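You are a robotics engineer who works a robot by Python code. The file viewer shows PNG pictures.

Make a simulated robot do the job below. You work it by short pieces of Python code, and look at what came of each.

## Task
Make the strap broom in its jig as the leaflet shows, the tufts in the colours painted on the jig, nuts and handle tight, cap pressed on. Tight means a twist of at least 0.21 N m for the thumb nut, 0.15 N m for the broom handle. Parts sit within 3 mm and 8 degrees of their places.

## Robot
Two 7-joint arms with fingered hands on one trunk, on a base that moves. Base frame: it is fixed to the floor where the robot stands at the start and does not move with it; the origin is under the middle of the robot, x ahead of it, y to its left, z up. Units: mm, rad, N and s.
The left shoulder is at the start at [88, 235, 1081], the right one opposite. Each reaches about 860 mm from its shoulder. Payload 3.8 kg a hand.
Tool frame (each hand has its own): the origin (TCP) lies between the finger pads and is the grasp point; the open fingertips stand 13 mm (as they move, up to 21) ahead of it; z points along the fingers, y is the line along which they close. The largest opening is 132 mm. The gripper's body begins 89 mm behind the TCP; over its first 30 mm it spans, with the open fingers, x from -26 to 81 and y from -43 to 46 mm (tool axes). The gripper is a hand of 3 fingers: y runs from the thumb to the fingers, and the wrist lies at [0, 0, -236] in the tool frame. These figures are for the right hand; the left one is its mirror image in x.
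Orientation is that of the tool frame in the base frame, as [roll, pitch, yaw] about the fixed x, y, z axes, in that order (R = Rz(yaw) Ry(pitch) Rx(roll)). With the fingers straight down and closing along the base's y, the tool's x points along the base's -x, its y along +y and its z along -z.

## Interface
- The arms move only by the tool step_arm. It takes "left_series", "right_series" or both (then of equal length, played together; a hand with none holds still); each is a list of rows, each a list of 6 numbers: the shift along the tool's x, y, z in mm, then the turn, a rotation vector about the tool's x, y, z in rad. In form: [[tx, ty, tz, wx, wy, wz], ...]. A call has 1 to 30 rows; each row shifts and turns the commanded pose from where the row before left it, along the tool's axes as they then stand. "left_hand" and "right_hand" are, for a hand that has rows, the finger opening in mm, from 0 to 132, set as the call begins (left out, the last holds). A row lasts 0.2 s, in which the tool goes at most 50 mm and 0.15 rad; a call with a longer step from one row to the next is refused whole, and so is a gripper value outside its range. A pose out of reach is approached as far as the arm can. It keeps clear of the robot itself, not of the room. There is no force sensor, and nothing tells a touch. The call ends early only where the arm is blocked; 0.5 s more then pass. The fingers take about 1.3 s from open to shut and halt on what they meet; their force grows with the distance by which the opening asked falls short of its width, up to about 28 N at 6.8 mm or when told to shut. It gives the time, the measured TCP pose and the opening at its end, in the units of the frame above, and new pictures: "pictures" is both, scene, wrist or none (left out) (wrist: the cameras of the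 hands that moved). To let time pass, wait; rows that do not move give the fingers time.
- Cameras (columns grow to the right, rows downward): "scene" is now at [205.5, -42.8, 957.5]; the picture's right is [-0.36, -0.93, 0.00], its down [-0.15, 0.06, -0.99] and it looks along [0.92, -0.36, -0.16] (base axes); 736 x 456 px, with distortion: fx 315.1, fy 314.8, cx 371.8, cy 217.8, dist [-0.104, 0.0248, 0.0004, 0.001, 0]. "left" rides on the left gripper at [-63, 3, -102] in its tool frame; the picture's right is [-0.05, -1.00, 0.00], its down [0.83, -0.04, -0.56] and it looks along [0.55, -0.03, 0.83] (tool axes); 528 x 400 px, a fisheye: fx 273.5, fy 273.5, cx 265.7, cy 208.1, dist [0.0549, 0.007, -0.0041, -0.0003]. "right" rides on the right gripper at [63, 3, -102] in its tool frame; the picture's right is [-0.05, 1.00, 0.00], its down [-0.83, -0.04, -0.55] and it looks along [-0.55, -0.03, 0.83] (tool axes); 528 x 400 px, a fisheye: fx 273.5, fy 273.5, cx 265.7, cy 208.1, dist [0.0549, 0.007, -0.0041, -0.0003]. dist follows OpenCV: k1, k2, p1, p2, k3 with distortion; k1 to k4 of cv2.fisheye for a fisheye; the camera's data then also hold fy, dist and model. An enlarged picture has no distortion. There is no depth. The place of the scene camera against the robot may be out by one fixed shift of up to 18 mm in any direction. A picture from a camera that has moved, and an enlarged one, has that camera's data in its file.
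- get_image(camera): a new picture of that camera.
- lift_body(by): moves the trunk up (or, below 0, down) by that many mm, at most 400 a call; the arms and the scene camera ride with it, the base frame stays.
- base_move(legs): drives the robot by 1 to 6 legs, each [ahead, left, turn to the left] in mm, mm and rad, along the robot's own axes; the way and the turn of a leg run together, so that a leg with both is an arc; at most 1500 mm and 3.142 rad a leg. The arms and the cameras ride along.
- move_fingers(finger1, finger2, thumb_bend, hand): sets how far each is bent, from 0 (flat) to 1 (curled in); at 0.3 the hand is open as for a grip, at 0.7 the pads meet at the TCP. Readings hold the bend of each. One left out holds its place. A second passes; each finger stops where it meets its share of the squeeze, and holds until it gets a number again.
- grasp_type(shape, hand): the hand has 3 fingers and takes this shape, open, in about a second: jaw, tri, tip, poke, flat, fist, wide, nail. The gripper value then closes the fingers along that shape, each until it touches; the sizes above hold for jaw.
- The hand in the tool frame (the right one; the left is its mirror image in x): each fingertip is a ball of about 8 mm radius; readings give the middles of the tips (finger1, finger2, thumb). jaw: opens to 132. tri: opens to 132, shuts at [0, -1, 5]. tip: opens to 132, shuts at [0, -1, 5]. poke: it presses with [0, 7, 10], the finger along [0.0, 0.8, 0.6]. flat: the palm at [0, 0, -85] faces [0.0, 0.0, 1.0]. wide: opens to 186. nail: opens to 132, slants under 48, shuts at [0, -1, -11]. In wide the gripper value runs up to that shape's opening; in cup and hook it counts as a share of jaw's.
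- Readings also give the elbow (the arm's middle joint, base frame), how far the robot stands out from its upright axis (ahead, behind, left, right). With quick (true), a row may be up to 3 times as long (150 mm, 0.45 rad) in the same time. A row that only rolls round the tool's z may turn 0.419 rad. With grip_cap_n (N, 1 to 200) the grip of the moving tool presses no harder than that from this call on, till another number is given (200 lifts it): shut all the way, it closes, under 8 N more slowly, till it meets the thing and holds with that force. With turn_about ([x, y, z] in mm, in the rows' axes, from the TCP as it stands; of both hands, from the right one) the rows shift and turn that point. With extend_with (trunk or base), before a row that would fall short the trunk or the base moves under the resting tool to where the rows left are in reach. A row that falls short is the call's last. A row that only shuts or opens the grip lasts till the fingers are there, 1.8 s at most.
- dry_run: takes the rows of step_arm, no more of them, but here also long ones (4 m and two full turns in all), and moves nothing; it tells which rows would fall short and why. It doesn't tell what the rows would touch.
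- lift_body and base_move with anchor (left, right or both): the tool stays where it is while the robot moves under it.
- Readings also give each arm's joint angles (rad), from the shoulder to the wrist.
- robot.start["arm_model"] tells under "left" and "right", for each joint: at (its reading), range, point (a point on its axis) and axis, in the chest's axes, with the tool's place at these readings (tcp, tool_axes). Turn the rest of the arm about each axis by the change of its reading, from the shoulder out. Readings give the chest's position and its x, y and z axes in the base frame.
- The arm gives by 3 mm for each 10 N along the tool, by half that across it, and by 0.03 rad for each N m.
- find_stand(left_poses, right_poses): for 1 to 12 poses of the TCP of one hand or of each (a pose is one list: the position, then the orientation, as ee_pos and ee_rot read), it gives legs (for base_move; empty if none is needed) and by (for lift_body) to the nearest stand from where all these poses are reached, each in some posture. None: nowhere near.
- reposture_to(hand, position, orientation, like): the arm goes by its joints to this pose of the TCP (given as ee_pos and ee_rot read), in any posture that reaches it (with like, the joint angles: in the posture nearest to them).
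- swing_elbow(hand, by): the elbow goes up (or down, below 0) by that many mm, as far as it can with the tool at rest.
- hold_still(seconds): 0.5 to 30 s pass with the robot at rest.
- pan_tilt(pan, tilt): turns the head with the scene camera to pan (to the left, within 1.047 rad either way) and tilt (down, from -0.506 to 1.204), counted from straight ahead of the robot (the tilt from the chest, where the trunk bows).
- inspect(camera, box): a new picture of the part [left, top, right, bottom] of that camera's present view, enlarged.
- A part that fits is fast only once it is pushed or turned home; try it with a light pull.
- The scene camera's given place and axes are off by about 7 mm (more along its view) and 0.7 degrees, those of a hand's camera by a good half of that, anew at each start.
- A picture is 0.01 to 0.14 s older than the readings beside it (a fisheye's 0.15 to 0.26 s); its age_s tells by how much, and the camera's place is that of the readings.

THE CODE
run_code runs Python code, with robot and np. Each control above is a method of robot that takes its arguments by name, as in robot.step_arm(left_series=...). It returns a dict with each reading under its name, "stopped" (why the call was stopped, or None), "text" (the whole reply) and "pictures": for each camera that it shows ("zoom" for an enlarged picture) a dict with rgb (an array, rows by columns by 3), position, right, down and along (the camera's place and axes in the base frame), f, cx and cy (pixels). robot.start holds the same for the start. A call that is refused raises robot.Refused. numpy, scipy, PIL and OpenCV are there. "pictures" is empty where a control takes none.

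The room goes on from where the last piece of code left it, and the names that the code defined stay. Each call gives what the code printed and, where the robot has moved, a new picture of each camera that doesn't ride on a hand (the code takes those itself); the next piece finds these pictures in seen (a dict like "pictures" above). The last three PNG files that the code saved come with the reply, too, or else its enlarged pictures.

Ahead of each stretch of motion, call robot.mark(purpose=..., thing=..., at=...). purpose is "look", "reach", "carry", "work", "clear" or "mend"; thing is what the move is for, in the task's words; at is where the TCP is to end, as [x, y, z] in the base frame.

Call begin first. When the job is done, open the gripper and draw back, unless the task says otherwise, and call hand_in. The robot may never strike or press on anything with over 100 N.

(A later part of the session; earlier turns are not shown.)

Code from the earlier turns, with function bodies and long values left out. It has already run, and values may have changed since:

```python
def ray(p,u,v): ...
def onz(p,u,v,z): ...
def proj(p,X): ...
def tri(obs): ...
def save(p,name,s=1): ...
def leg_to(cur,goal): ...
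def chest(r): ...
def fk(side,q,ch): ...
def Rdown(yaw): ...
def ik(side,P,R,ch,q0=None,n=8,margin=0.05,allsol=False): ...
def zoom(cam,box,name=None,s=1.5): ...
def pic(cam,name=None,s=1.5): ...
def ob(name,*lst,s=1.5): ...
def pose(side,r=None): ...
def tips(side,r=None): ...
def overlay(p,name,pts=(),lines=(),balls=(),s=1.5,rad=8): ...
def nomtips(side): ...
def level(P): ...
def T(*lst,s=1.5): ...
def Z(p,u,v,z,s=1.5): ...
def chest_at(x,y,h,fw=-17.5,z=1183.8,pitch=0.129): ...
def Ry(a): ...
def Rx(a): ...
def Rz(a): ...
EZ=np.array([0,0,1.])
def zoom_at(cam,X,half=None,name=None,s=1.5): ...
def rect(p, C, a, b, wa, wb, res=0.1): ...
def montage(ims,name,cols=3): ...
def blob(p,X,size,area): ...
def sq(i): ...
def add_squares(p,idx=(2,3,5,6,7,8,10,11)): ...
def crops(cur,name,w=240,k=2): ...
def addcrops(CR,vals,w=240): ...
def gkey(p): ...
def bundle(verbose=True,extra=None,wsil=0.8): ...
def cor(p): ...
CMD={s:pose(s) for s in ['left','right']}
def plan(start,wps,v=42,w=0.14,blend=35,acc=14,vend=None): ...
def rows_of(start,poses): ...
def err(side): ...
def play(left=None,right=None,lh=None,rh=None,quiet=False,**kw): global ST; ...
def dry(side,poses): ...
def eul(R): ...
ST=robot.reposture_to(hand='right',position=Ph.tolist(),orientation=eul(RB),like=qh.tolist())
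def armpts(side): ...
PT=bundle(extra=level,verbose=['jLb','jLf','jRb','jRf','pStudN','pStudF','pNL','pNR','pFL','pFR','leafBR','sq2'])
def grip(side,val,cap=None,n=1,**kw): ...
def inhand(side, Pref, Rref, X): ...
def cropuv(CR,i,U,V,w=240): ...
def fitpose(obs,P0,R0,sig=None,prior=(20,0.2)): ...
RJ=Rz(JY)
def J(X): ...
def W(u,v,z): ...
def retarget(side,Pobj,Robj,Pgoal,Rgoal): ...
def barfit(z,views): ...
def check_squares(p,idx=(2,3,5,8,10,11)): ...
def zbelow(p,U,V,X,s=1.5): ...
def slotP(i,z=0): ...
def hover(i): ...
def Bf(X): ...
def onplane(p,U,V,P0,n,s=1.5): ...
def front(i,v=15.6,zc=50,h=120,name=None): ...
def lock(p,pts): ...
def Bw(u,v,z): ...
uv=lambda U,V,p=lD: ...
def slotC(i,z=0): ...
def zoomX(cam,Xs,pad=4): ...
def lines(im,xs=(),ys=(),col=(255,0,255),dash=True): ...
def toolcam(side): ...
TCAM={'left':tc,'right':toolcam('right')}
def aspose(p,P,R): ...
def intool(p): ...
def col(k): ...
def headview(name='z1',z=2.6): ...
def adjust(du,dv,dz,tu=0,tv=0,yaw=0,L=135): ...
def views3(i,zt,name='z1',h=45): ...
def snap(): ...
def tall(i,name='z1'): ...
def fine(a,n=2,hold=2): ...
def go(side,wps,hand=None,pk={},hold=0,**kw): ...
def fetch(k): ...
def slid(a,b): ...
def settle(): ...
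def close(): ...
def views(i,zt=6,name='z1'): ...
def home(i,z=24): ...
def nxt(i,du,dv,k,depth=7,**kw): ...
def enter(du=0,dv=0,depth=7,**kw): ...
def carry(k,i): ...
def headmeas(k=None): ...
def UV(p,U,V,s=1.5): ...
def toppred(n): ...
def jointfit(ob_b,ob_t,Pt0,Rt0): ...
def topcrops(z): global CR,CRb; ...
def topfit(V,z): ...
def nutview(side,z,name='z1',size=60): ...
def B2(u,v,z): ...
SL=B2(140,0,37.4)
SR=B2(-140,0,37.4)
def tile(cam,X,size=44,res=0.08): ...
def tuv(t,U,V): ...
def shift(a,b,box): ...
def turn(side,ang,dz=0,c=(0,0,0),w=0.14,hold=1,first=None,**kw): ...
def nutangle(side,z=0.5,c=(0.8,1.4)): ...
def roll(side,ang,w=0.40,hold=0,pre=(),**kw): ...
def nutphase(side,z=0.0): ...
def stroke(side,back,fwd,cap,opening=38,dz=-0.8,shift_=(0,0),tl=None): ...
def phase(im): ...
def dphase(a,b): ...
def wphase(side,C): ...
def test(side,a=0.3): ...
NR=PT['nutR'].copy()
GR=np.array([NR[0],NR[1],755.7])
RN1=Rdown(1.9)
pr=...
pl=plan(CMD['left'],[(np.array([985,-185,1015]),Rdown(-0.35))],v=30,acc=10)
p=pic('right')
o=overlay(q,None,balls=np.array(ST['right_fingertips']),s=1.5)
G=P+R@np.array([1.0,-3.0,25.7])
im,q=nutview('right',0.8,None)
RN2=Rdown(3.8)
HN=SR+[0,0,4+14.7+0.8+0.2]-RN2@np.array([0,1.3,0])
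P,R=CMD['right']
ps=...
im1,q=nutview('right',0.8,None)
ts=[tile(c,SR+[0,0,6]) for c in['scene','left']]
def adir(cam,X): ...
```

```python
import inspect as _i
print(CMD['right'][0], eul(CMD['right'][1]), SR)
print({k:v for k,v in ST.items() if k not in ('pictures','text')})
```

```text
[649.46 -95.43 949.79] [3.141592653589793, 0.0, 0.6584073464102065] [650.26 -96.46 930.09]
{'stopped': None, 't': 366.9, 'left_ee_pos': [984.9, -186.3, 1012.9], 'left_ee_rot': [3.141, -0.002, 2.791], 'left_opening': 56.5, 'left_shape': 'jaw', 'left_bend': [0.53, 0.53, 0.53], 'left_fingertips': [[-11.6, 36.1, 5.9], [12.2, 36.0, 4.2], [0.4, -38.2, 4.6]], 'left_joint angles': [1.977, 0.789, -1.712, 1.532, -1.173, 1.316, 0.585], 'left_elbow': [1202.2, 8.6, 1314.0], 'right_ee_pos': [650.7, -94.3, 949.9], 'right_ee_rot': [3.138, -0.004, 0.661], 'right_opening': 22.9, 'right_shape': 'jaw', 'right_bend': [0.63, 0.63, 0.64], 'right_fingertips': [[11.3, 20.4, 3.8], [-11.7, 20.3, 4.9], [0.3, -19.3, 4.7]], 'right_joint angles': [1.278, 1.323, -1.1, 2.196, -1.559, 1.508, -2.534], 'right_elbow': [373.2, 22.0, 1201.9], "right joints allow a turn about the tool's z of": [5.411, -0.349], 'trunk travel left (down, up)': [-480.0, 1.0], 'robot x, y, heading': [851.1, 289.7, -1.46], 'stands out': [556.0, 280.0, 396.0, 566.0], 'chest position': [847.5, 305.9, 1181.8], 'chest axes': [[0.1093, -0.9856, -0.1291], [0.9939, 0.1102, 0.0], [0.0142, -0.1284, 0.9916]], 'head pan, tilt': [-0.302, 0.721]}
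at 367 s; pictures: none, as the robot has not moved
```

```python
robot.mark(purpose='carry',thing='right thumb nut',at=(CMD['right'][0]+[0,0,-13]).tolist())
a0=nutphase('right')
P,R=CMD['right']
play(right=[(P+[0,0,-d],R) for d in [2,4.5,7,9.5,11.5,13,13,13]])
a1=nutphase('right')
t1=tile('scene',SR)[0];t2=tile('left',SR)[0]
print(ST['right_fingertips'])
montage([a0,a1,lines(t1,xs=[275],ys=[275]).resize((440,440)),lines(t2,xs=[275],ys=[275]).resize((440,440))],2).save('z1.png') if False else None
```

```text
t 369.0 right [650.8, -94.6, 935.7] err [ 1.3  0.8 -1.1] [-0. -5.  1.] open 22.4 q [ 1.25  1.31 -1.11  2.19 -1.59  1.49 -2.53] elb [ 376.   22. 1195.]
[[11.3, 20.4, 3.8], [-11.3, 19.3, 5.1], [0.3, -19.3, 4.7]]
at 369 s; pictures: scene, 1157_zoom.png, 1160_zoom.png, 1163_zoom.png
```

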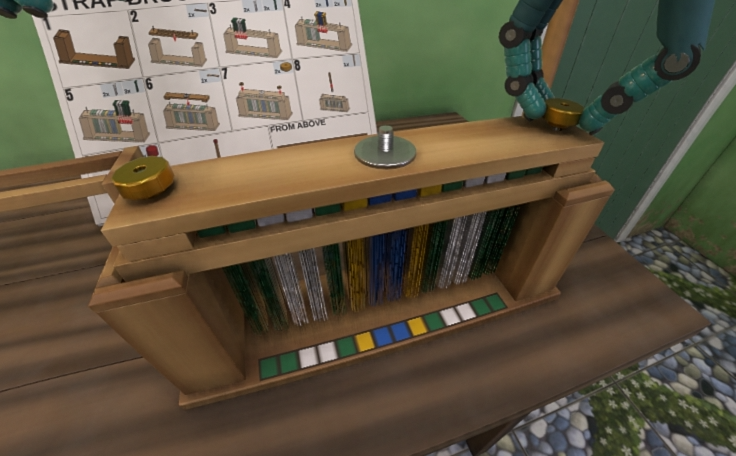

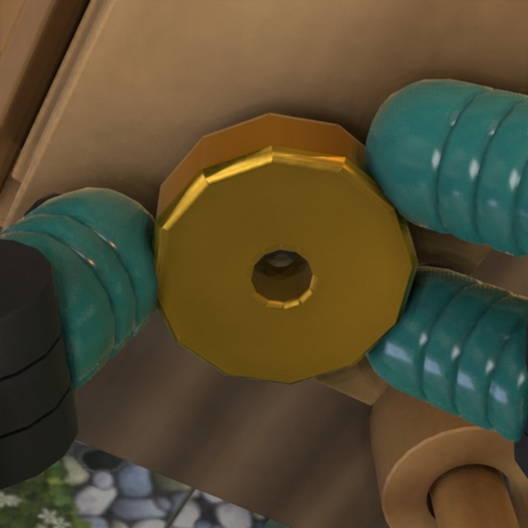

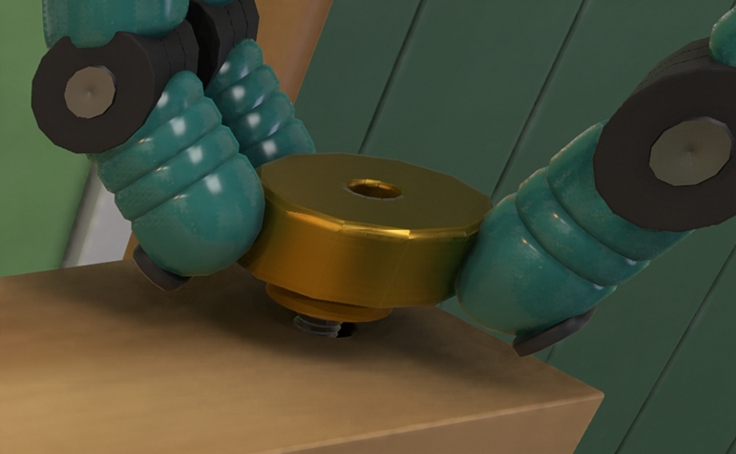

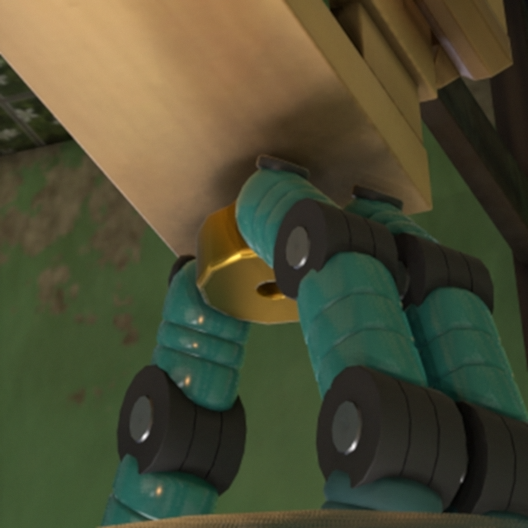

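```python
montage([a0,a1,lines(t1,xs=[275],ys=[275]).resize((440,440)),lines(t2,xs=[275],ys=[275]).resize((440,440))],'z1',2)
print(dphase(a0,a1))
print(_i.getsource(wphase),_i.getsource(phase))
```

```text
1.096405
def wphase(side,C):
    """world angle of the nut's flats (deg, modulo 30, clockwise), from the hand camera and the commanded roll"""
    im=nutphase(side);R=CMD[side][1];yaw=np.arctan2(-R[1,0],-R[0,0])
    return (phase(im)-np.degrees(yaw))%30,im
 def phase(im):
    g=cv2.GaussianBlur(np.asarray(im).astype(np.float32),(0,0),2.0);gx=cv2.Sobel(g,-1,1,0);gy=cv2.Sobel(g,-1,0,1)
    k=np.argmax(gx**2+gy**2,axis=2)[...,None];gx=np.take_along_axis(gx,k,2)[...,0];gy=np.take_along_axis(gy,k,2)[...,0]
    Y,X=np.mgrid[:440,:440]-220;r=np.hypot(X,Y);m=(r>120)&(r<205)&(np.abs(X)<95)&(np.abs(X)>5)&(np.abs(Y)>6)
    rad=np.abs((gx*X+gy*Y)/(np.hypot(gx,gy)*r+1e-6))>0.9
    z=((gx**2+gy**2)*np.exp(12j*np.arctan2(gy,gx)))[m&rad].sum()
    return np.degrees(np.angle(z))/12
at 369 s; pictures: z1.png
```

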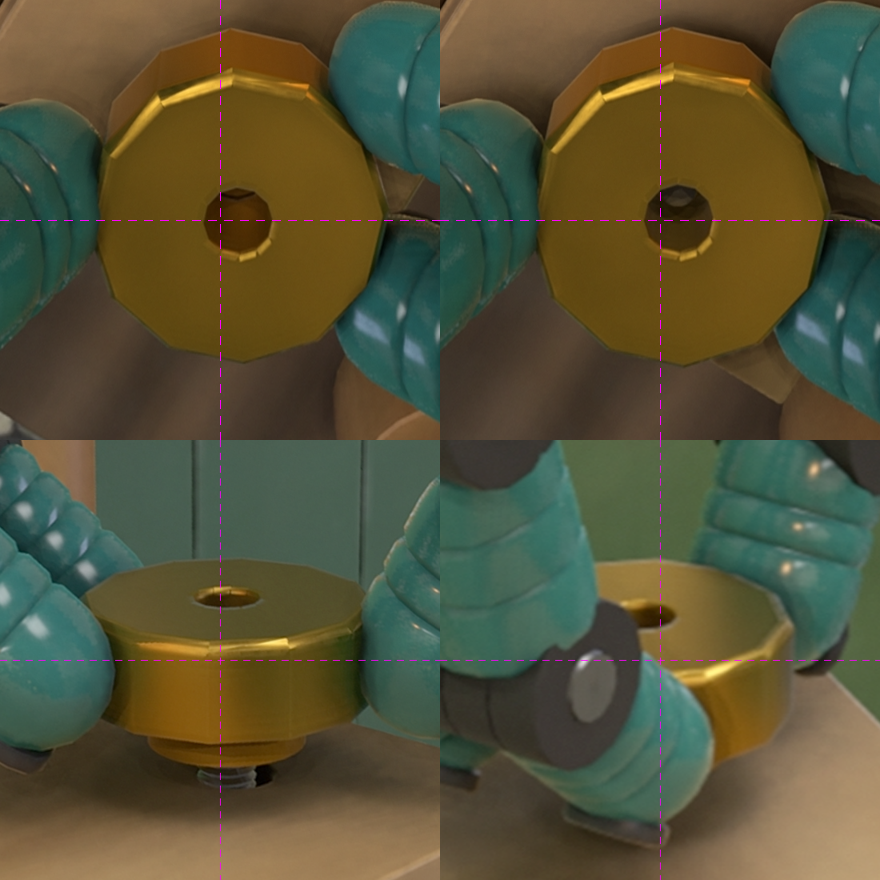

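```python
robot.mark(purpose='work',thing='right thumb nut',at=(CMD['right'][0]+[0,0,-2]).tolist())
turn('right',5.25,dz=-0.8,c=(-0.7,1.8,0),first=(0,0,-1.0),hold=2)
a2=nutphase('right');t3=tile('scene',SR)[0]
print(dphase(a1,a2),ST['right_fingertips'])
montage([a1,a2,lines(t1,xs=[275],ys=[275]).resize((440,440)),lines(t3,xs=[275],ys=[275]).resize((440,440))],'z1',2)
```

```text
t 377.6 right [649.4, -97.2, 935.4] err [ 1.3 -0.4  0.4] [ 1. -5. -6.] open 23.0 q [ 1.2   1.3  -1.04  2.19 -1.61  1.52  2.72] elb [ 374.   21. 1185.]
-4.3825817 [[12.5, 19.0, 4.3], [-11.3, 19.3, 5.1], [0.3, -19.3, 4.7]]
at 378 s; pictures: scene, z1.png
```

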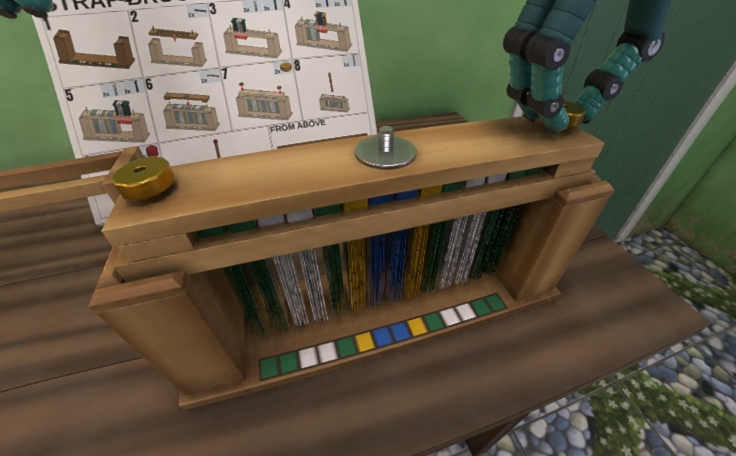

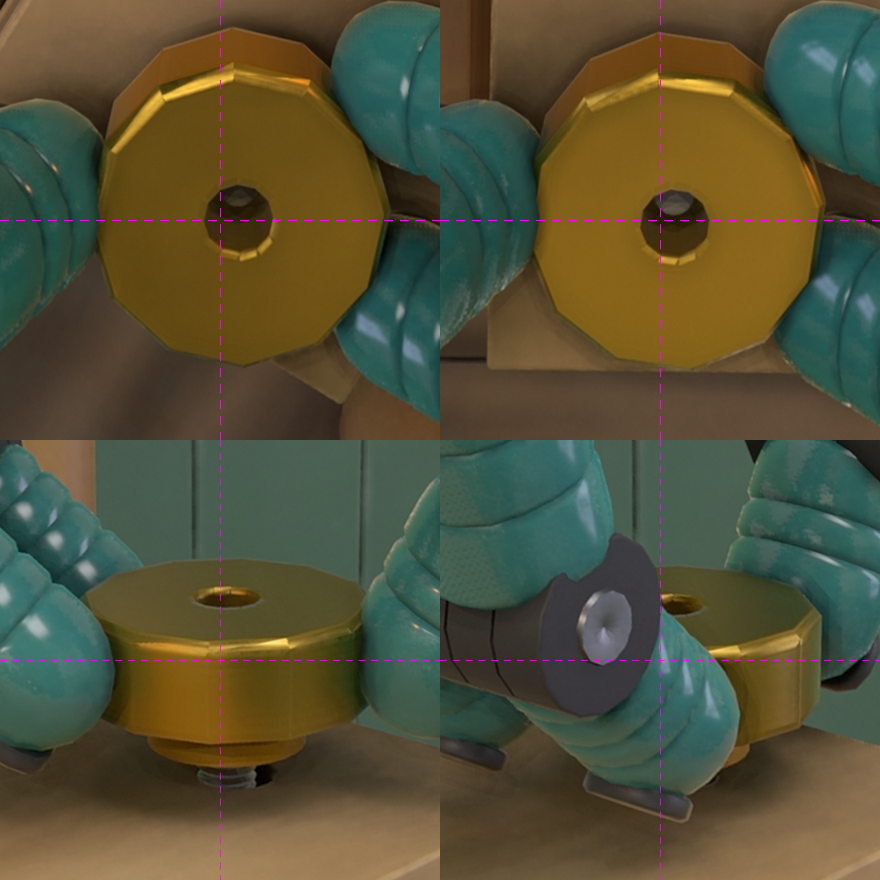

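```python
P,R=CMD['right'];d=R.T@(np.array([650.7,-96.5,P[2]])-P);print(d)
o1=stroke('right',5.4,5.4,12,dz=-0.3,shift_=(d[0],d[1]),tl=SR);print(dphase(o1[0],o1[1]))
montage(list(o1),'z1',3)
```

```text
[-0.01  2.58  0.  ]
t 387.7 right [650.8, -95.7, 934.3] err [ 0.1  0.8 -0.4] [-3.  4. -4.] open 20.7 q [ 1.2   1.29 -1.05  2.19 -1.62  1.53  2.73] elb [ 377.   17. 1185.]
[[12.3, 17.5, 4.4], [-12.6, 19.2, 5.8], [-0.4, -21.0, 4.2]] [[12.2, 16.9, 4.8], [-12.6, 19.2, 5.8], [0.0, -19.5, 3.5]]
-2.3968925
at 388 s; pictures: scene, z1.png
```

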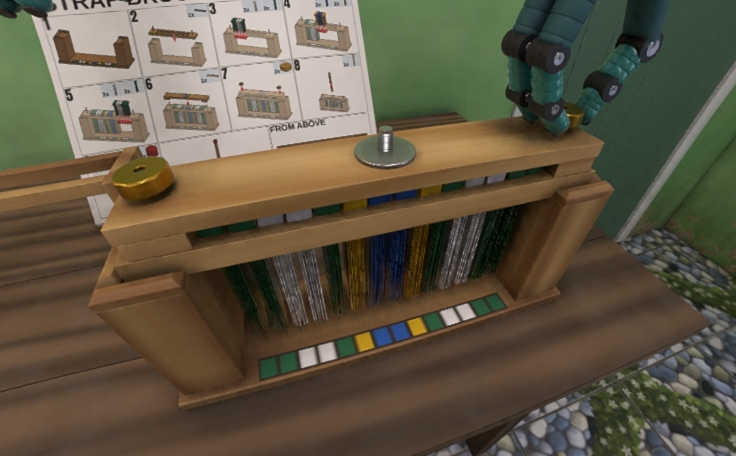

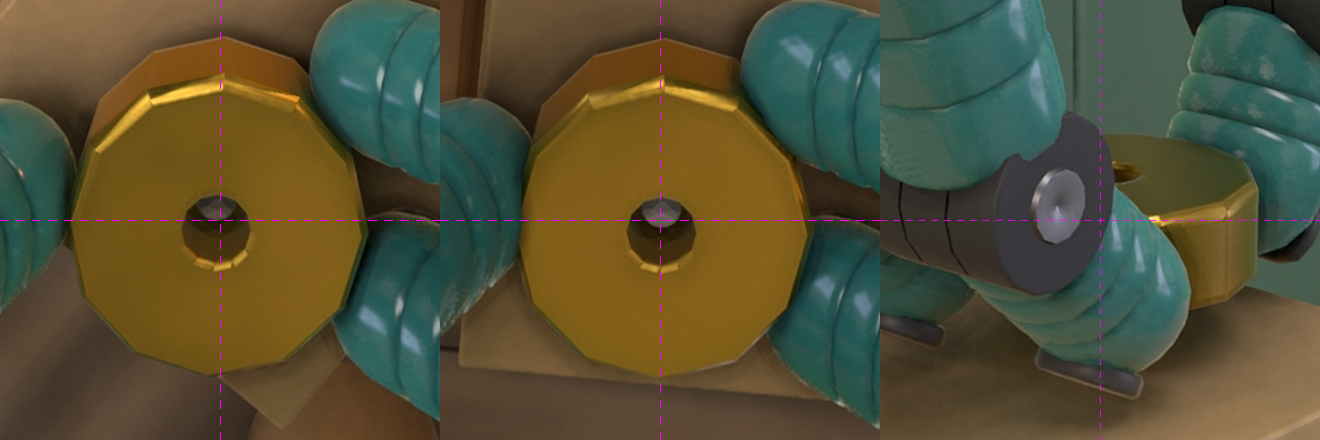

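```python
o2=stroke('right',5.4,5.4,12,dz=-0.85,tl=SR);s2=dphase(o2[0],o2[1]);print(s2)
ims=list(o2)
if abs(s2)<6:
    o3=stroke('right',5.4,5.4,12,dz=-0.85,tl=SR);print(dphase(o3[0],o3[1]));ims+=list(o3)
montage(ims,'z1',3)
```

```text
t 398.0 right [651.8, -97.2, 933.5] err [ 1.1 -0.7 -0.3] [ 2.  2. -7.] open 21.0 q [ 1.22  1.29 -1.07  2.19 -1.61  1.52  2.73] elb [ 378.   20. 1185.]
[[12.8, 16.7, 5.1], [-11.6, 18.0, 5.3], [-0.1, -21.7, 3.8]] [[12.8, 16.7, 5.1], [-12.2, 18.1, 6.6], [-0.5, -20.7, 3.5]]
0.74118805
t 408.2 right [649.9, -98.3, 933.0] err [-0.8 -1.8  0. ] [ -0.   3. -11.] open 20.5 q [ 1.2   1.29 -1.06  2.18 -1.62  1.52  2.73] elb [ 376.   19. 1188.]
[[12.6, 18.6, 5.6], [-12.0, 19.4, 4.3], [0.8, -19.4, 4.1]] [[12.6, 18.6, 5.6], [-11.8, 18.0, 5.5], [0.8, -19.4, 4.1]]
-2.033513
at 408 s; pictures: scene, z1.png
```

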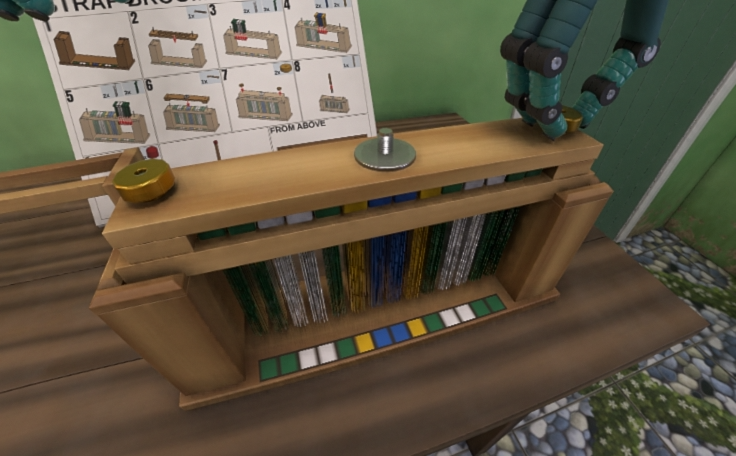

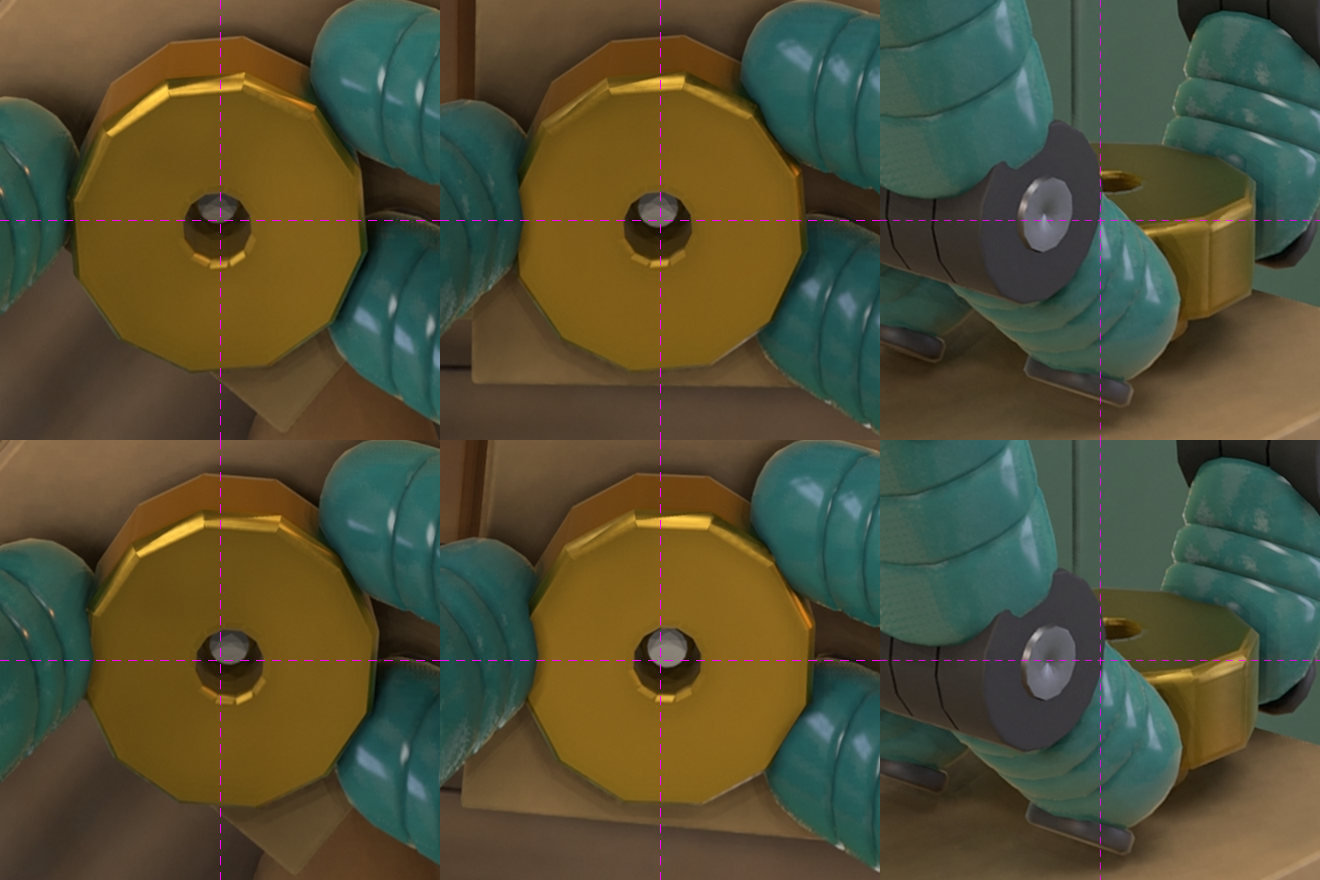

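```python
o4=stroke('right',5.5,3.4,20,dz=-0.7,tl=SR);print(dphase(o4[0],o4[1]))
montage(list(o4)+[lines(tile('left',SR)[0],xs=[275],ys=[275]).resize((440,440))],'z1',2)
```

```text
t 417.4 right [650.9, -97.1, 932.3] err [ 0.2 -0.6  0. ] [-4. -1. -6.] open 22.1 q [ 1.23  1.3  -1.1   2.18 -1.62  1.5   0.62] elb [ 377.   18. 1193.]
[[11.9, 16.9, 4.8], [-11.6, 18.8, 5.4], [-0.3, -19.6, 3.8]] [[12.0, 15.4, 3.6], [-11.6, 18.8, 5.4], [-0.3, -19.6, 3.8]]
-1.7903061
at 417 s; pictures: scene, z1.png
```

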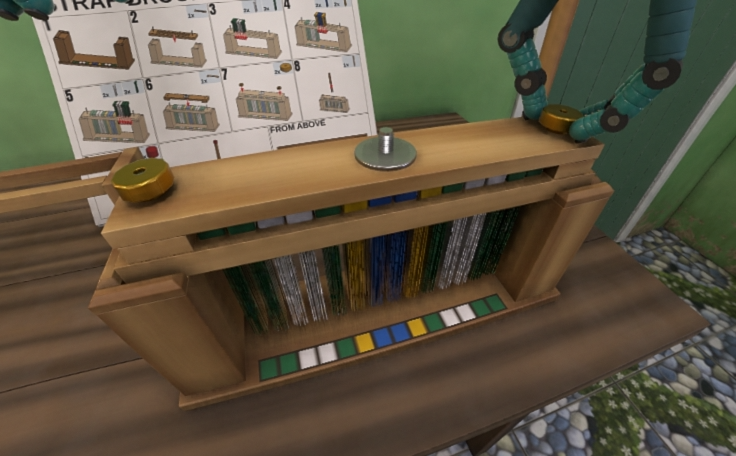

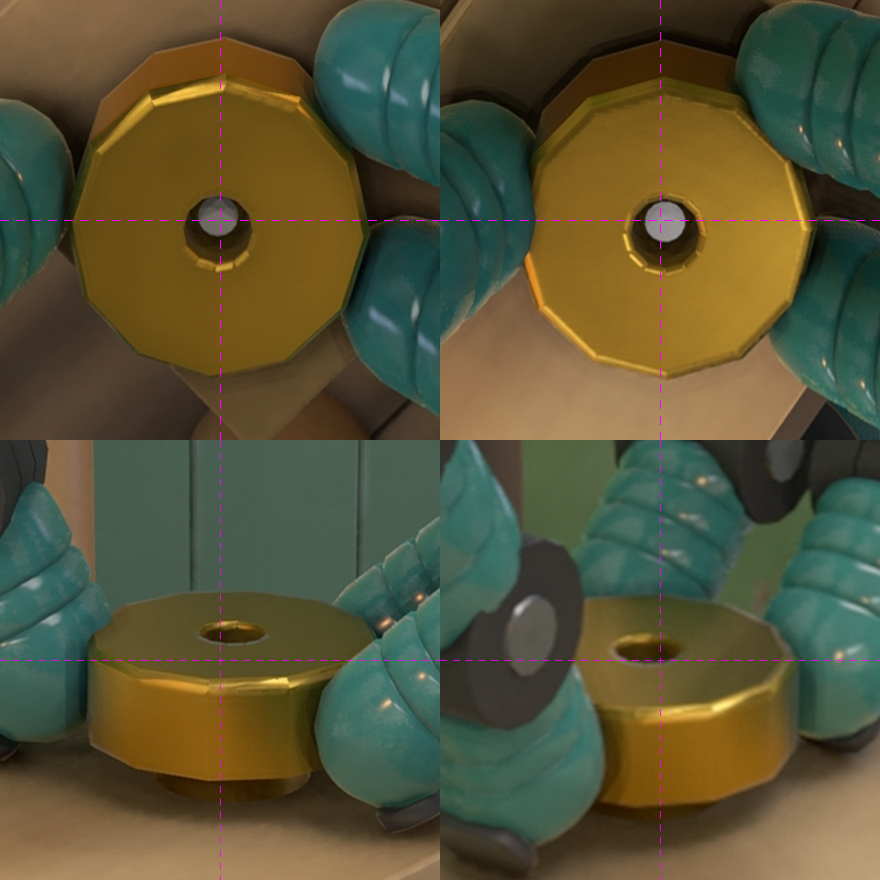

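```python
def creep(side,step=0.33,jmax=2.85):
    ims=[];prev=nutphase(side);ims.append(prev)
    while ST[side+'_joint angles'][6]*(1 if side=='right' else 1)+step<jmax:
        P,R=CMD[side];play(**{side:[(P,R@Rz(x)) for x in [step/2,step,step]]},quiet=True)
        im=nutphase(side);s=dphase(prev,im);s=(s+24)%30-24;prev=im;ims.append(im)
        e=err(side);print('j7',ST[side+'_joint angles'][6],'slip %.1f'%s,e[0].round(1),(e[1]*1000).round(),ST[side+'_fingertips'])
        if s<-5: break
    return ims
ims=creep('right')
montage(ims[-3:]+[lines(tile('scene',SR)[0],xs=[275],ys=[275]).resize((440,440))],'z1',2)
```

```text
j7 0.958 slip -0.2 [ 0.  -0.5 -0.2] [ -4.   1. -10.] [[12.0, 15.4, 3.6], [-11.6, 18.8, 5.4], [-0.3, -19.6, 3.8]]
j7 1.288 slip -0.3 [-1.5 -0.5 -0.2] [ -3.   4. -11.] [[12.0, 15.4, 3.6], [-11.6, 18.8, 5.4], [-0.3, -19.6, 3.8]]
j7 1.618 slip -0.8 [-1.4 -0.1  1. ] [ -1.   1. -10.] [[12.0, 15.4, 3.6], [-12.1, 18.7, 5.2], [-0.3, -19.6, 3.8]]
j7 1.95 slip -1.7 [-1.  -0.2  0. ] [-3.  4. -7.] [[12.2, 15.4, 4.2], [-12.1, 18.7, 5.2], [-0.3, -19.6, 3.8]]
j7 2.278 slip -5.6 [-0.2  1.1 -2. ] [-1.  2. -1.] [[12.0, 14.7, 4.9], [-11.9, 19.4, 4.8], [-0.3, -19.6, 3.8]]
at 421 s; pictures: scene, z1.png
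```

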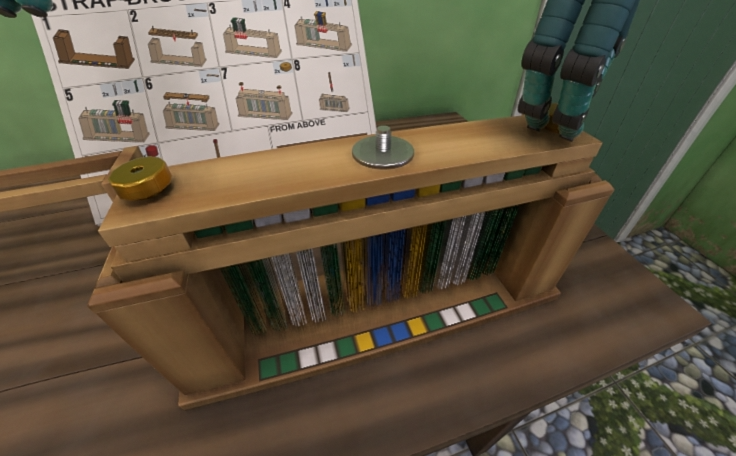

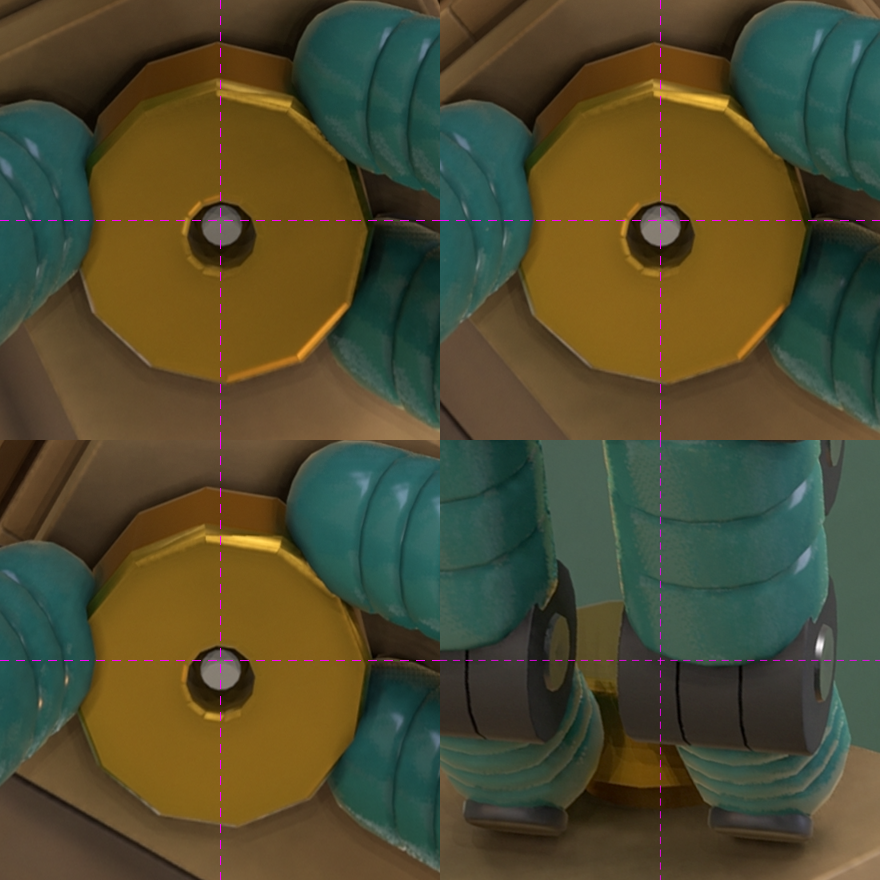

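```python
d,i1,i2=test('right',0.25);print(err('right'))
ims=[i1,i2]
if d>3:
    d,i1,i2=test('right',0.25);ims.append(i2);print(err('right'))
montage(ims+[lines(tile('scene',SR)[0],xs=[275],ys=[275]).resize((440,440))],'z1',2)
```

```text
hand 14.3 nut 13.3 [[12.0, 14.7, 4.9], [-11.9, 19.4, 4.8], [-0.3, -19.6, 3.8]] twist err 1.0 j7 2.524
(array([-0.2 ,  2.  ,  0.61]), array([-0., -0.,  0.]))
hand 14.3 nut 13.5 [[12.1, 14.9, 4.7], [-11.9, 19.4, 4.8], [-0.8, -19.1, 4.4]] twist err 1.0 j7 2.773
(array([-0.1 ,  2.  ,  0.91]), array([ 0., -0.,  0.]))
at 424 s; pictures: scene, z1.png
```

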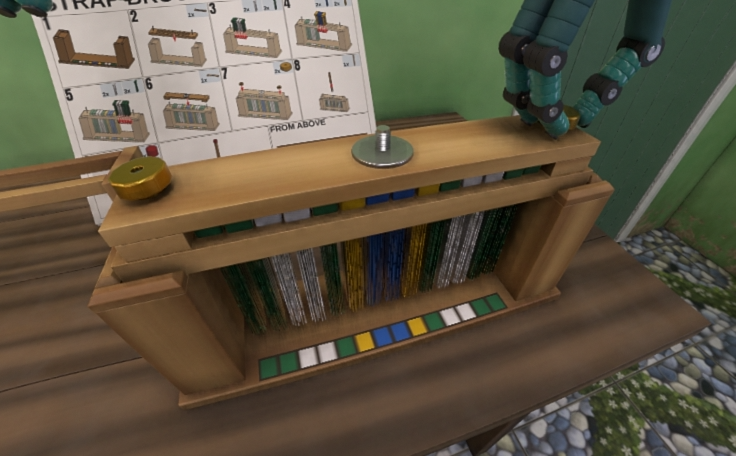

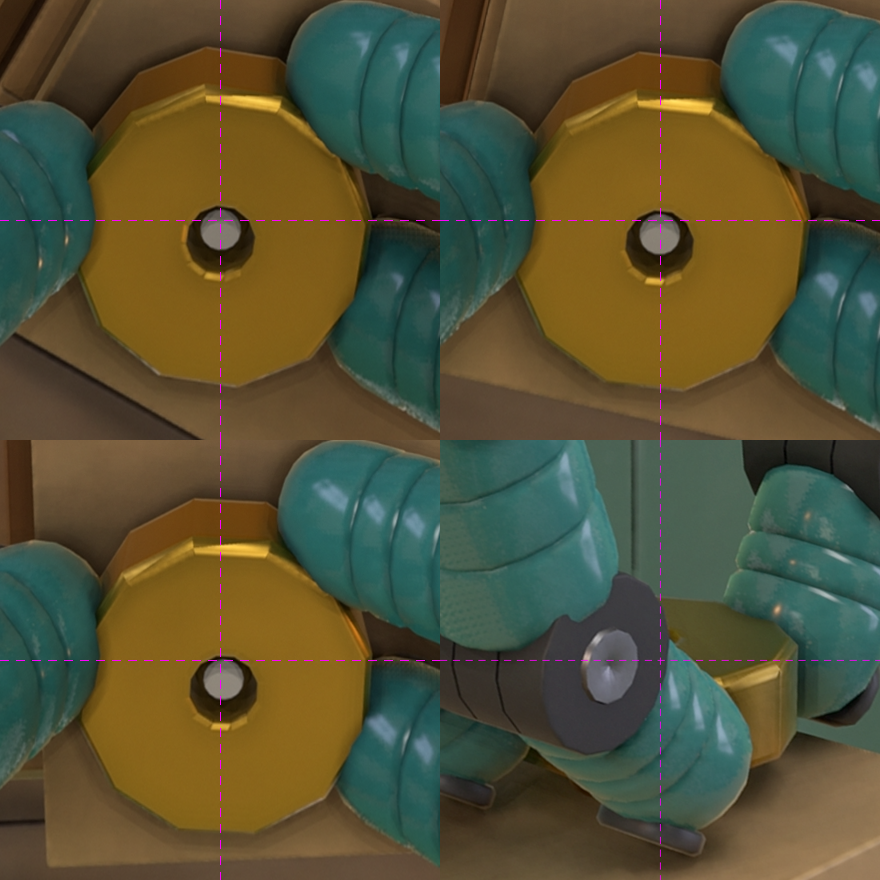

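```python
grip('right',38,quiet=True)
roll('right',-2.1,quiet=True)
grip('right',0,cap=20,quiet=True)
ims=[nutphase('right')];print(ST['right_fingertips'],err('right'))
for k in range(5):
    d,i1,i2=test('right',0.3);ims.append(i2);e=err('right');print(e[0].round(1),(e[1]*1000).round())
    if d<9 or np.linalg.norm(e[0][:2])>3.5: break
montage(ims+[lines(tile('scene',SR)[0],xs=[275],ys=[275]).resize((440,440))],'z1',3)
```

```text
[[12.3, 12.9, 4.6], [-12.1, 12.4, 5.7], [-0.1, -24.5, 3.9]] (array([-0.3 ,  1.  ,  0.41]), array([ 0.,  0., -0.]))
hand 17.2 nut 9.0 [[11.4, 12.2, 5.3], [-12.0, 14.0, 6.4], [-0.1, -24.5, 3.9]] twist err 3.0 j7 0.969
[0.  0.9 0.2] [3. 1. 3.]
hand 17.2 nut 8.5 [[11.9, 10.4, 4.5], [-12.3, 14.5, 6.3], [0.4, -23.0, 4.5]] twist err 1.0 j7 1.272
[-1.   0.2 -0.7] [3. 3. 1.]
at 431 s; pictures: scene, z1.png
```

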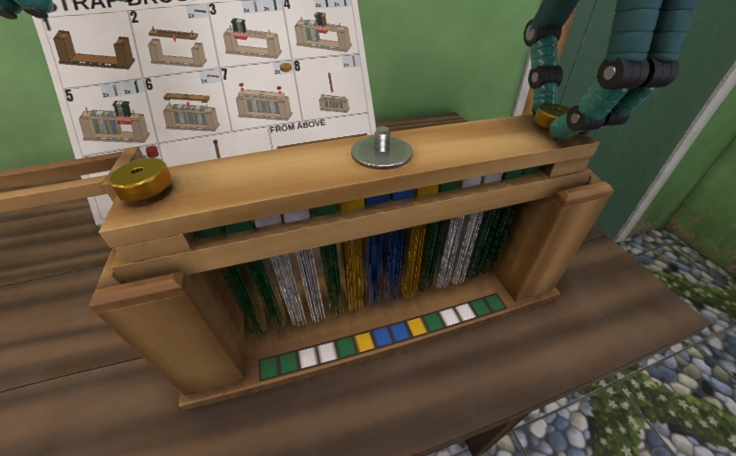

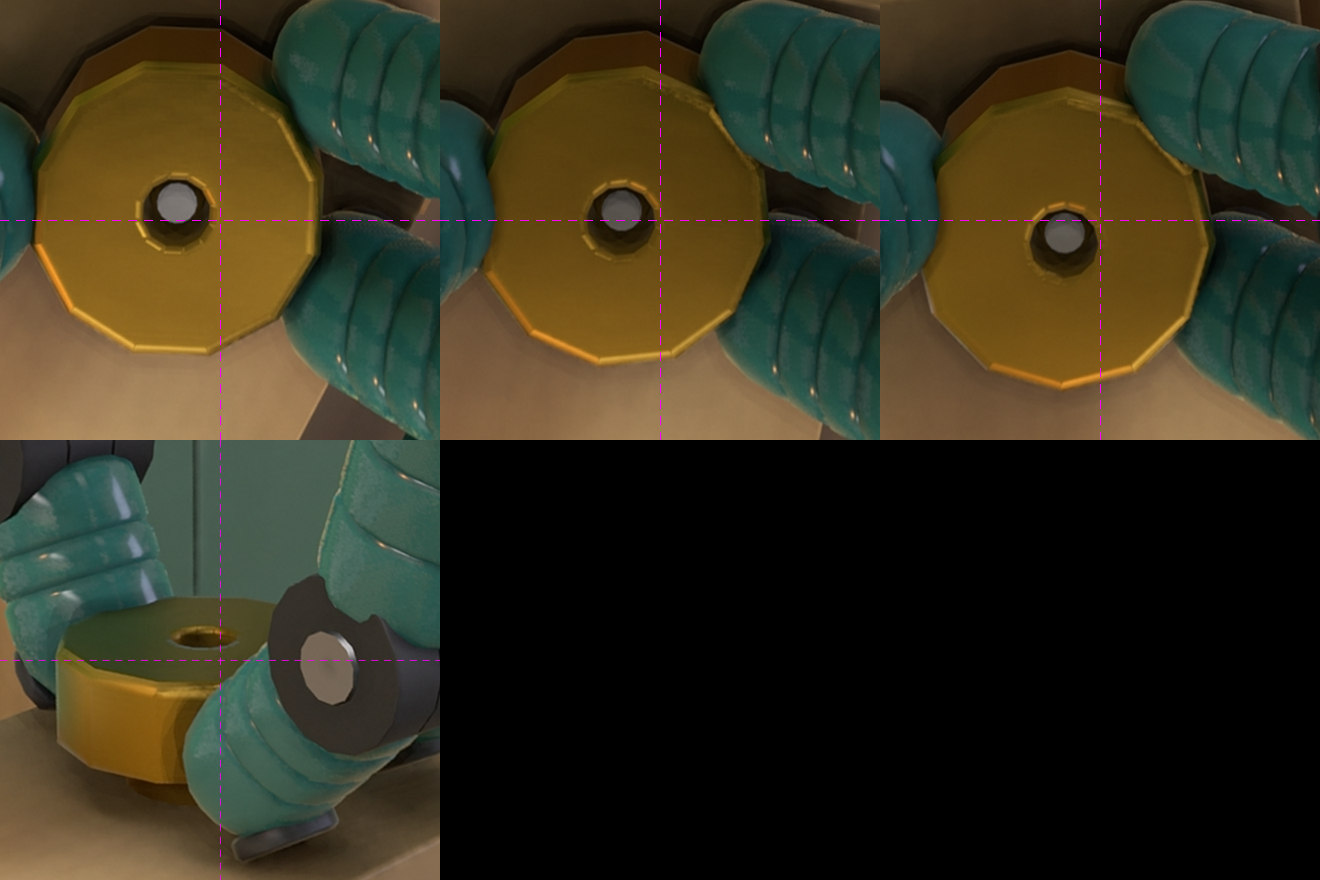

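```python
grip('right',40,n=2)
im,q=nutview('right',1.5,None)
montage([im,lines(tile('scene',SR)[0],xs=[275],ys=[275]),lines(tile('left',SR)[0],xs=[275],ys=[275]),lines(tile('scene',SL)[0],xs=[275],ys=[275])],'z1',2)
print(eul(CMD['right'][1]),CMD['right'][0],adir('scene',SR),adir('left',SR))
```

```text
t 432.5 right [650.2, -97.0, 933.3] err [-0.5 -0.5  1. ] [ 2.  3. -2.] open 40.6 q [ 1.21  1.29 -1.07  2.19 -1.62  1.52  1.28] elb [ 380.   22. 1186.]
[-3.1415926535897927, 0.0, 3.141592653589792] [650.7  -96.5  932.29] (array([-0.65,  0.76,  0.  ]), np.float64(18.75423747329313)) (array([0.36, 0.93, 0.  ]), np.float64(24.691494457706522))
at 433 s; pictures: scene, z1.png
```

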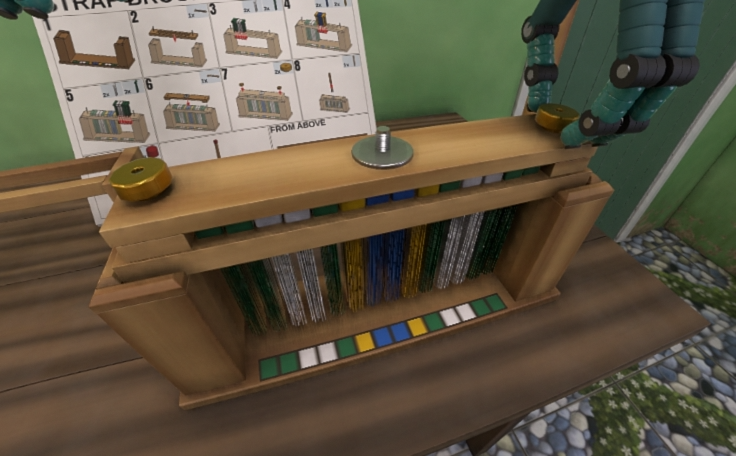

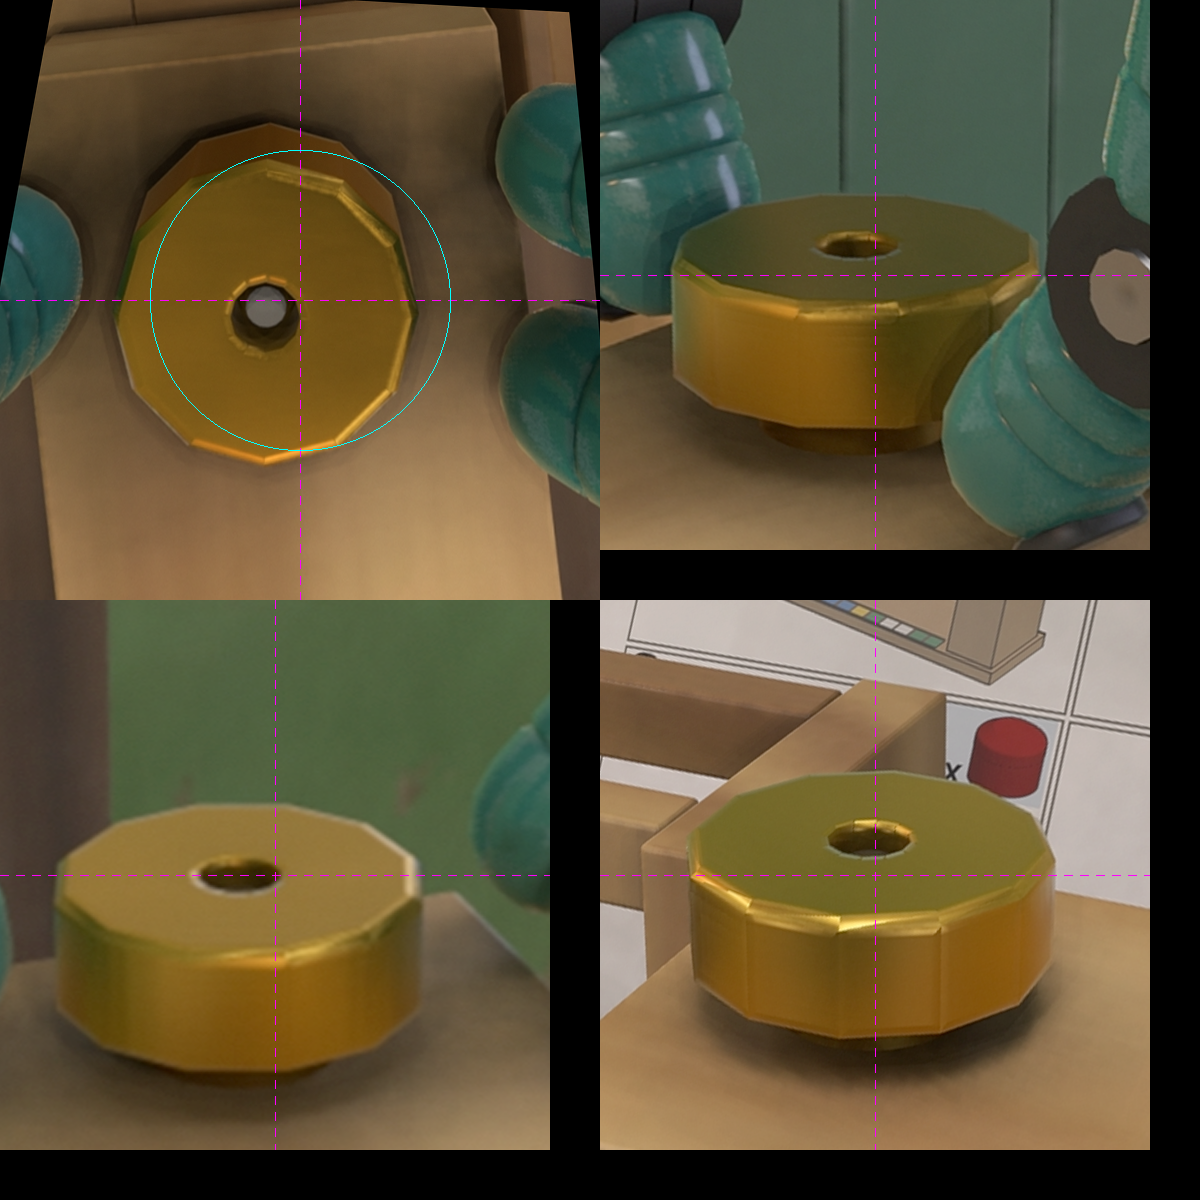

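```python
P,R=CMD['right'];P2=P+R@np.array([-0.2,-3.3,0])
play(right=[((P+P2)/2,R),(P2,R)],quiet=True)
grip('right',0,cap=20,quiet=True)
ims=[nutphase('right')];print(ST['right_fingertips'],err('right'))
for k in range(4):
    d,i1,i2=test('right',0.3);ims.append(i2);e=err('right');print(e[0].round(1),(e[1]*1000).round())
    if d<5 or np.linalg.norm(e[0][:2])>3.5: break
montage(ims+[lines(tile('scene',SR)[0],xs=[275],ys=[275]).resize((440,440))],'z1',3)
```

```text
[[11.9, 16.0, 5.6], [-11.9, 19.6, 5.4], [0.0, -22.9, 4.6]] (array([-0.9 ,  2.  ,  0.11]), array([ 0.,  0., -0.]))
hand 17.2 nut 1.8 [[12.1, 12.8, 3.3], [-11.1, 19.4, 4.8], [-0.8, -20.2, 2.9]] twist err 1.0 j7 1.56
[-1.9  1.8 -0.5] [3. 3. 1.]
at 436 s; pictures: scene, z1.png
```

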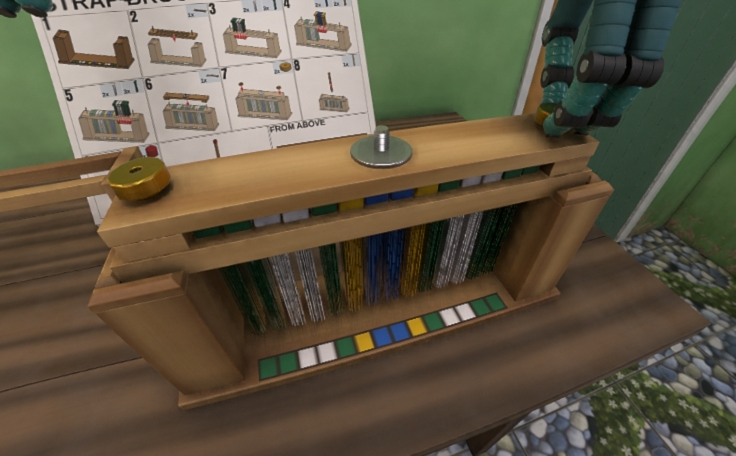

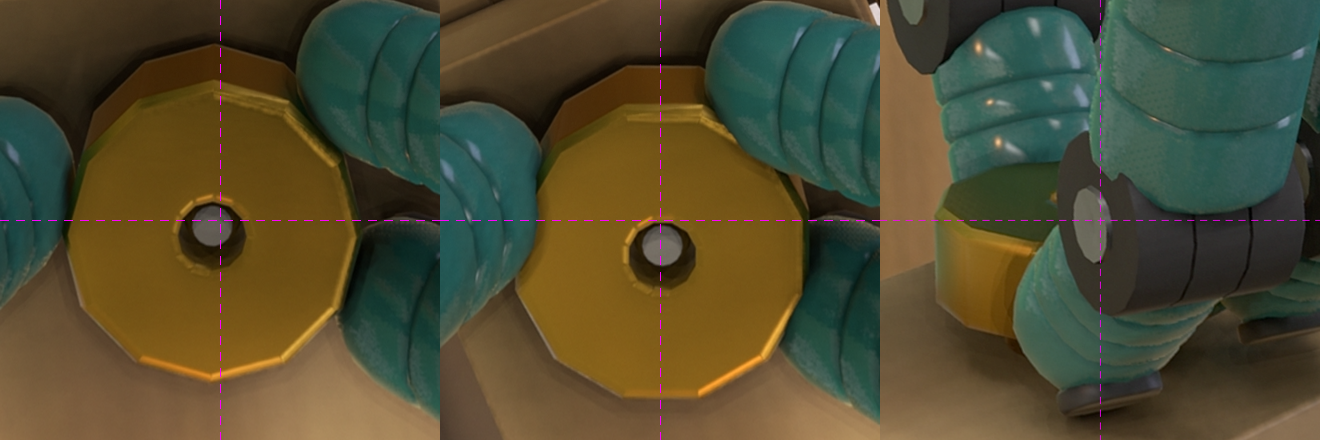

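```python
def grab(side):
    p=pic(side);return p
pa=grab('right');ea=err('right');qa=ST['right_joint angles']
robot.mark(purpose='clear',thing='right thumb nut',at=CMD['right'][0].tolist())
grip('right',44,n=3)
pb=grab('right');eb=err('right');qb=ST['right_joint angles']
print(ea,eb,np.array(qa)-qb)
montage([pa['rgb'],pb['rgb']],'z1',2)
print(pa.keys())
```

```text
t 437.3 right [651.7, -99.8, 933.2] err [0.8 0.  0.9] [ 1. -1. -3.] open 44.3 q [ 1.22  1.29 -1.08  2.17 -1.61  1.51  1.57] elb [ 377.   19. 1188.]
(array([-1.9 ,  1.8 , -0.49]), array([0., 0., 0.])) (array([0.8 , 0.  , 0.91]), array([ 0., -0., -0.])) [-0.    0.    0.    0.    0.    0.   -0.01]
dict_keys(['position', 'right', 'down', 'along', 'f', 'cx', 'cy', 'fy', 'dist', 'model', 'age_s', 'rgb', 'cam'])
at 437 s; pictures: scene, z1.png
```

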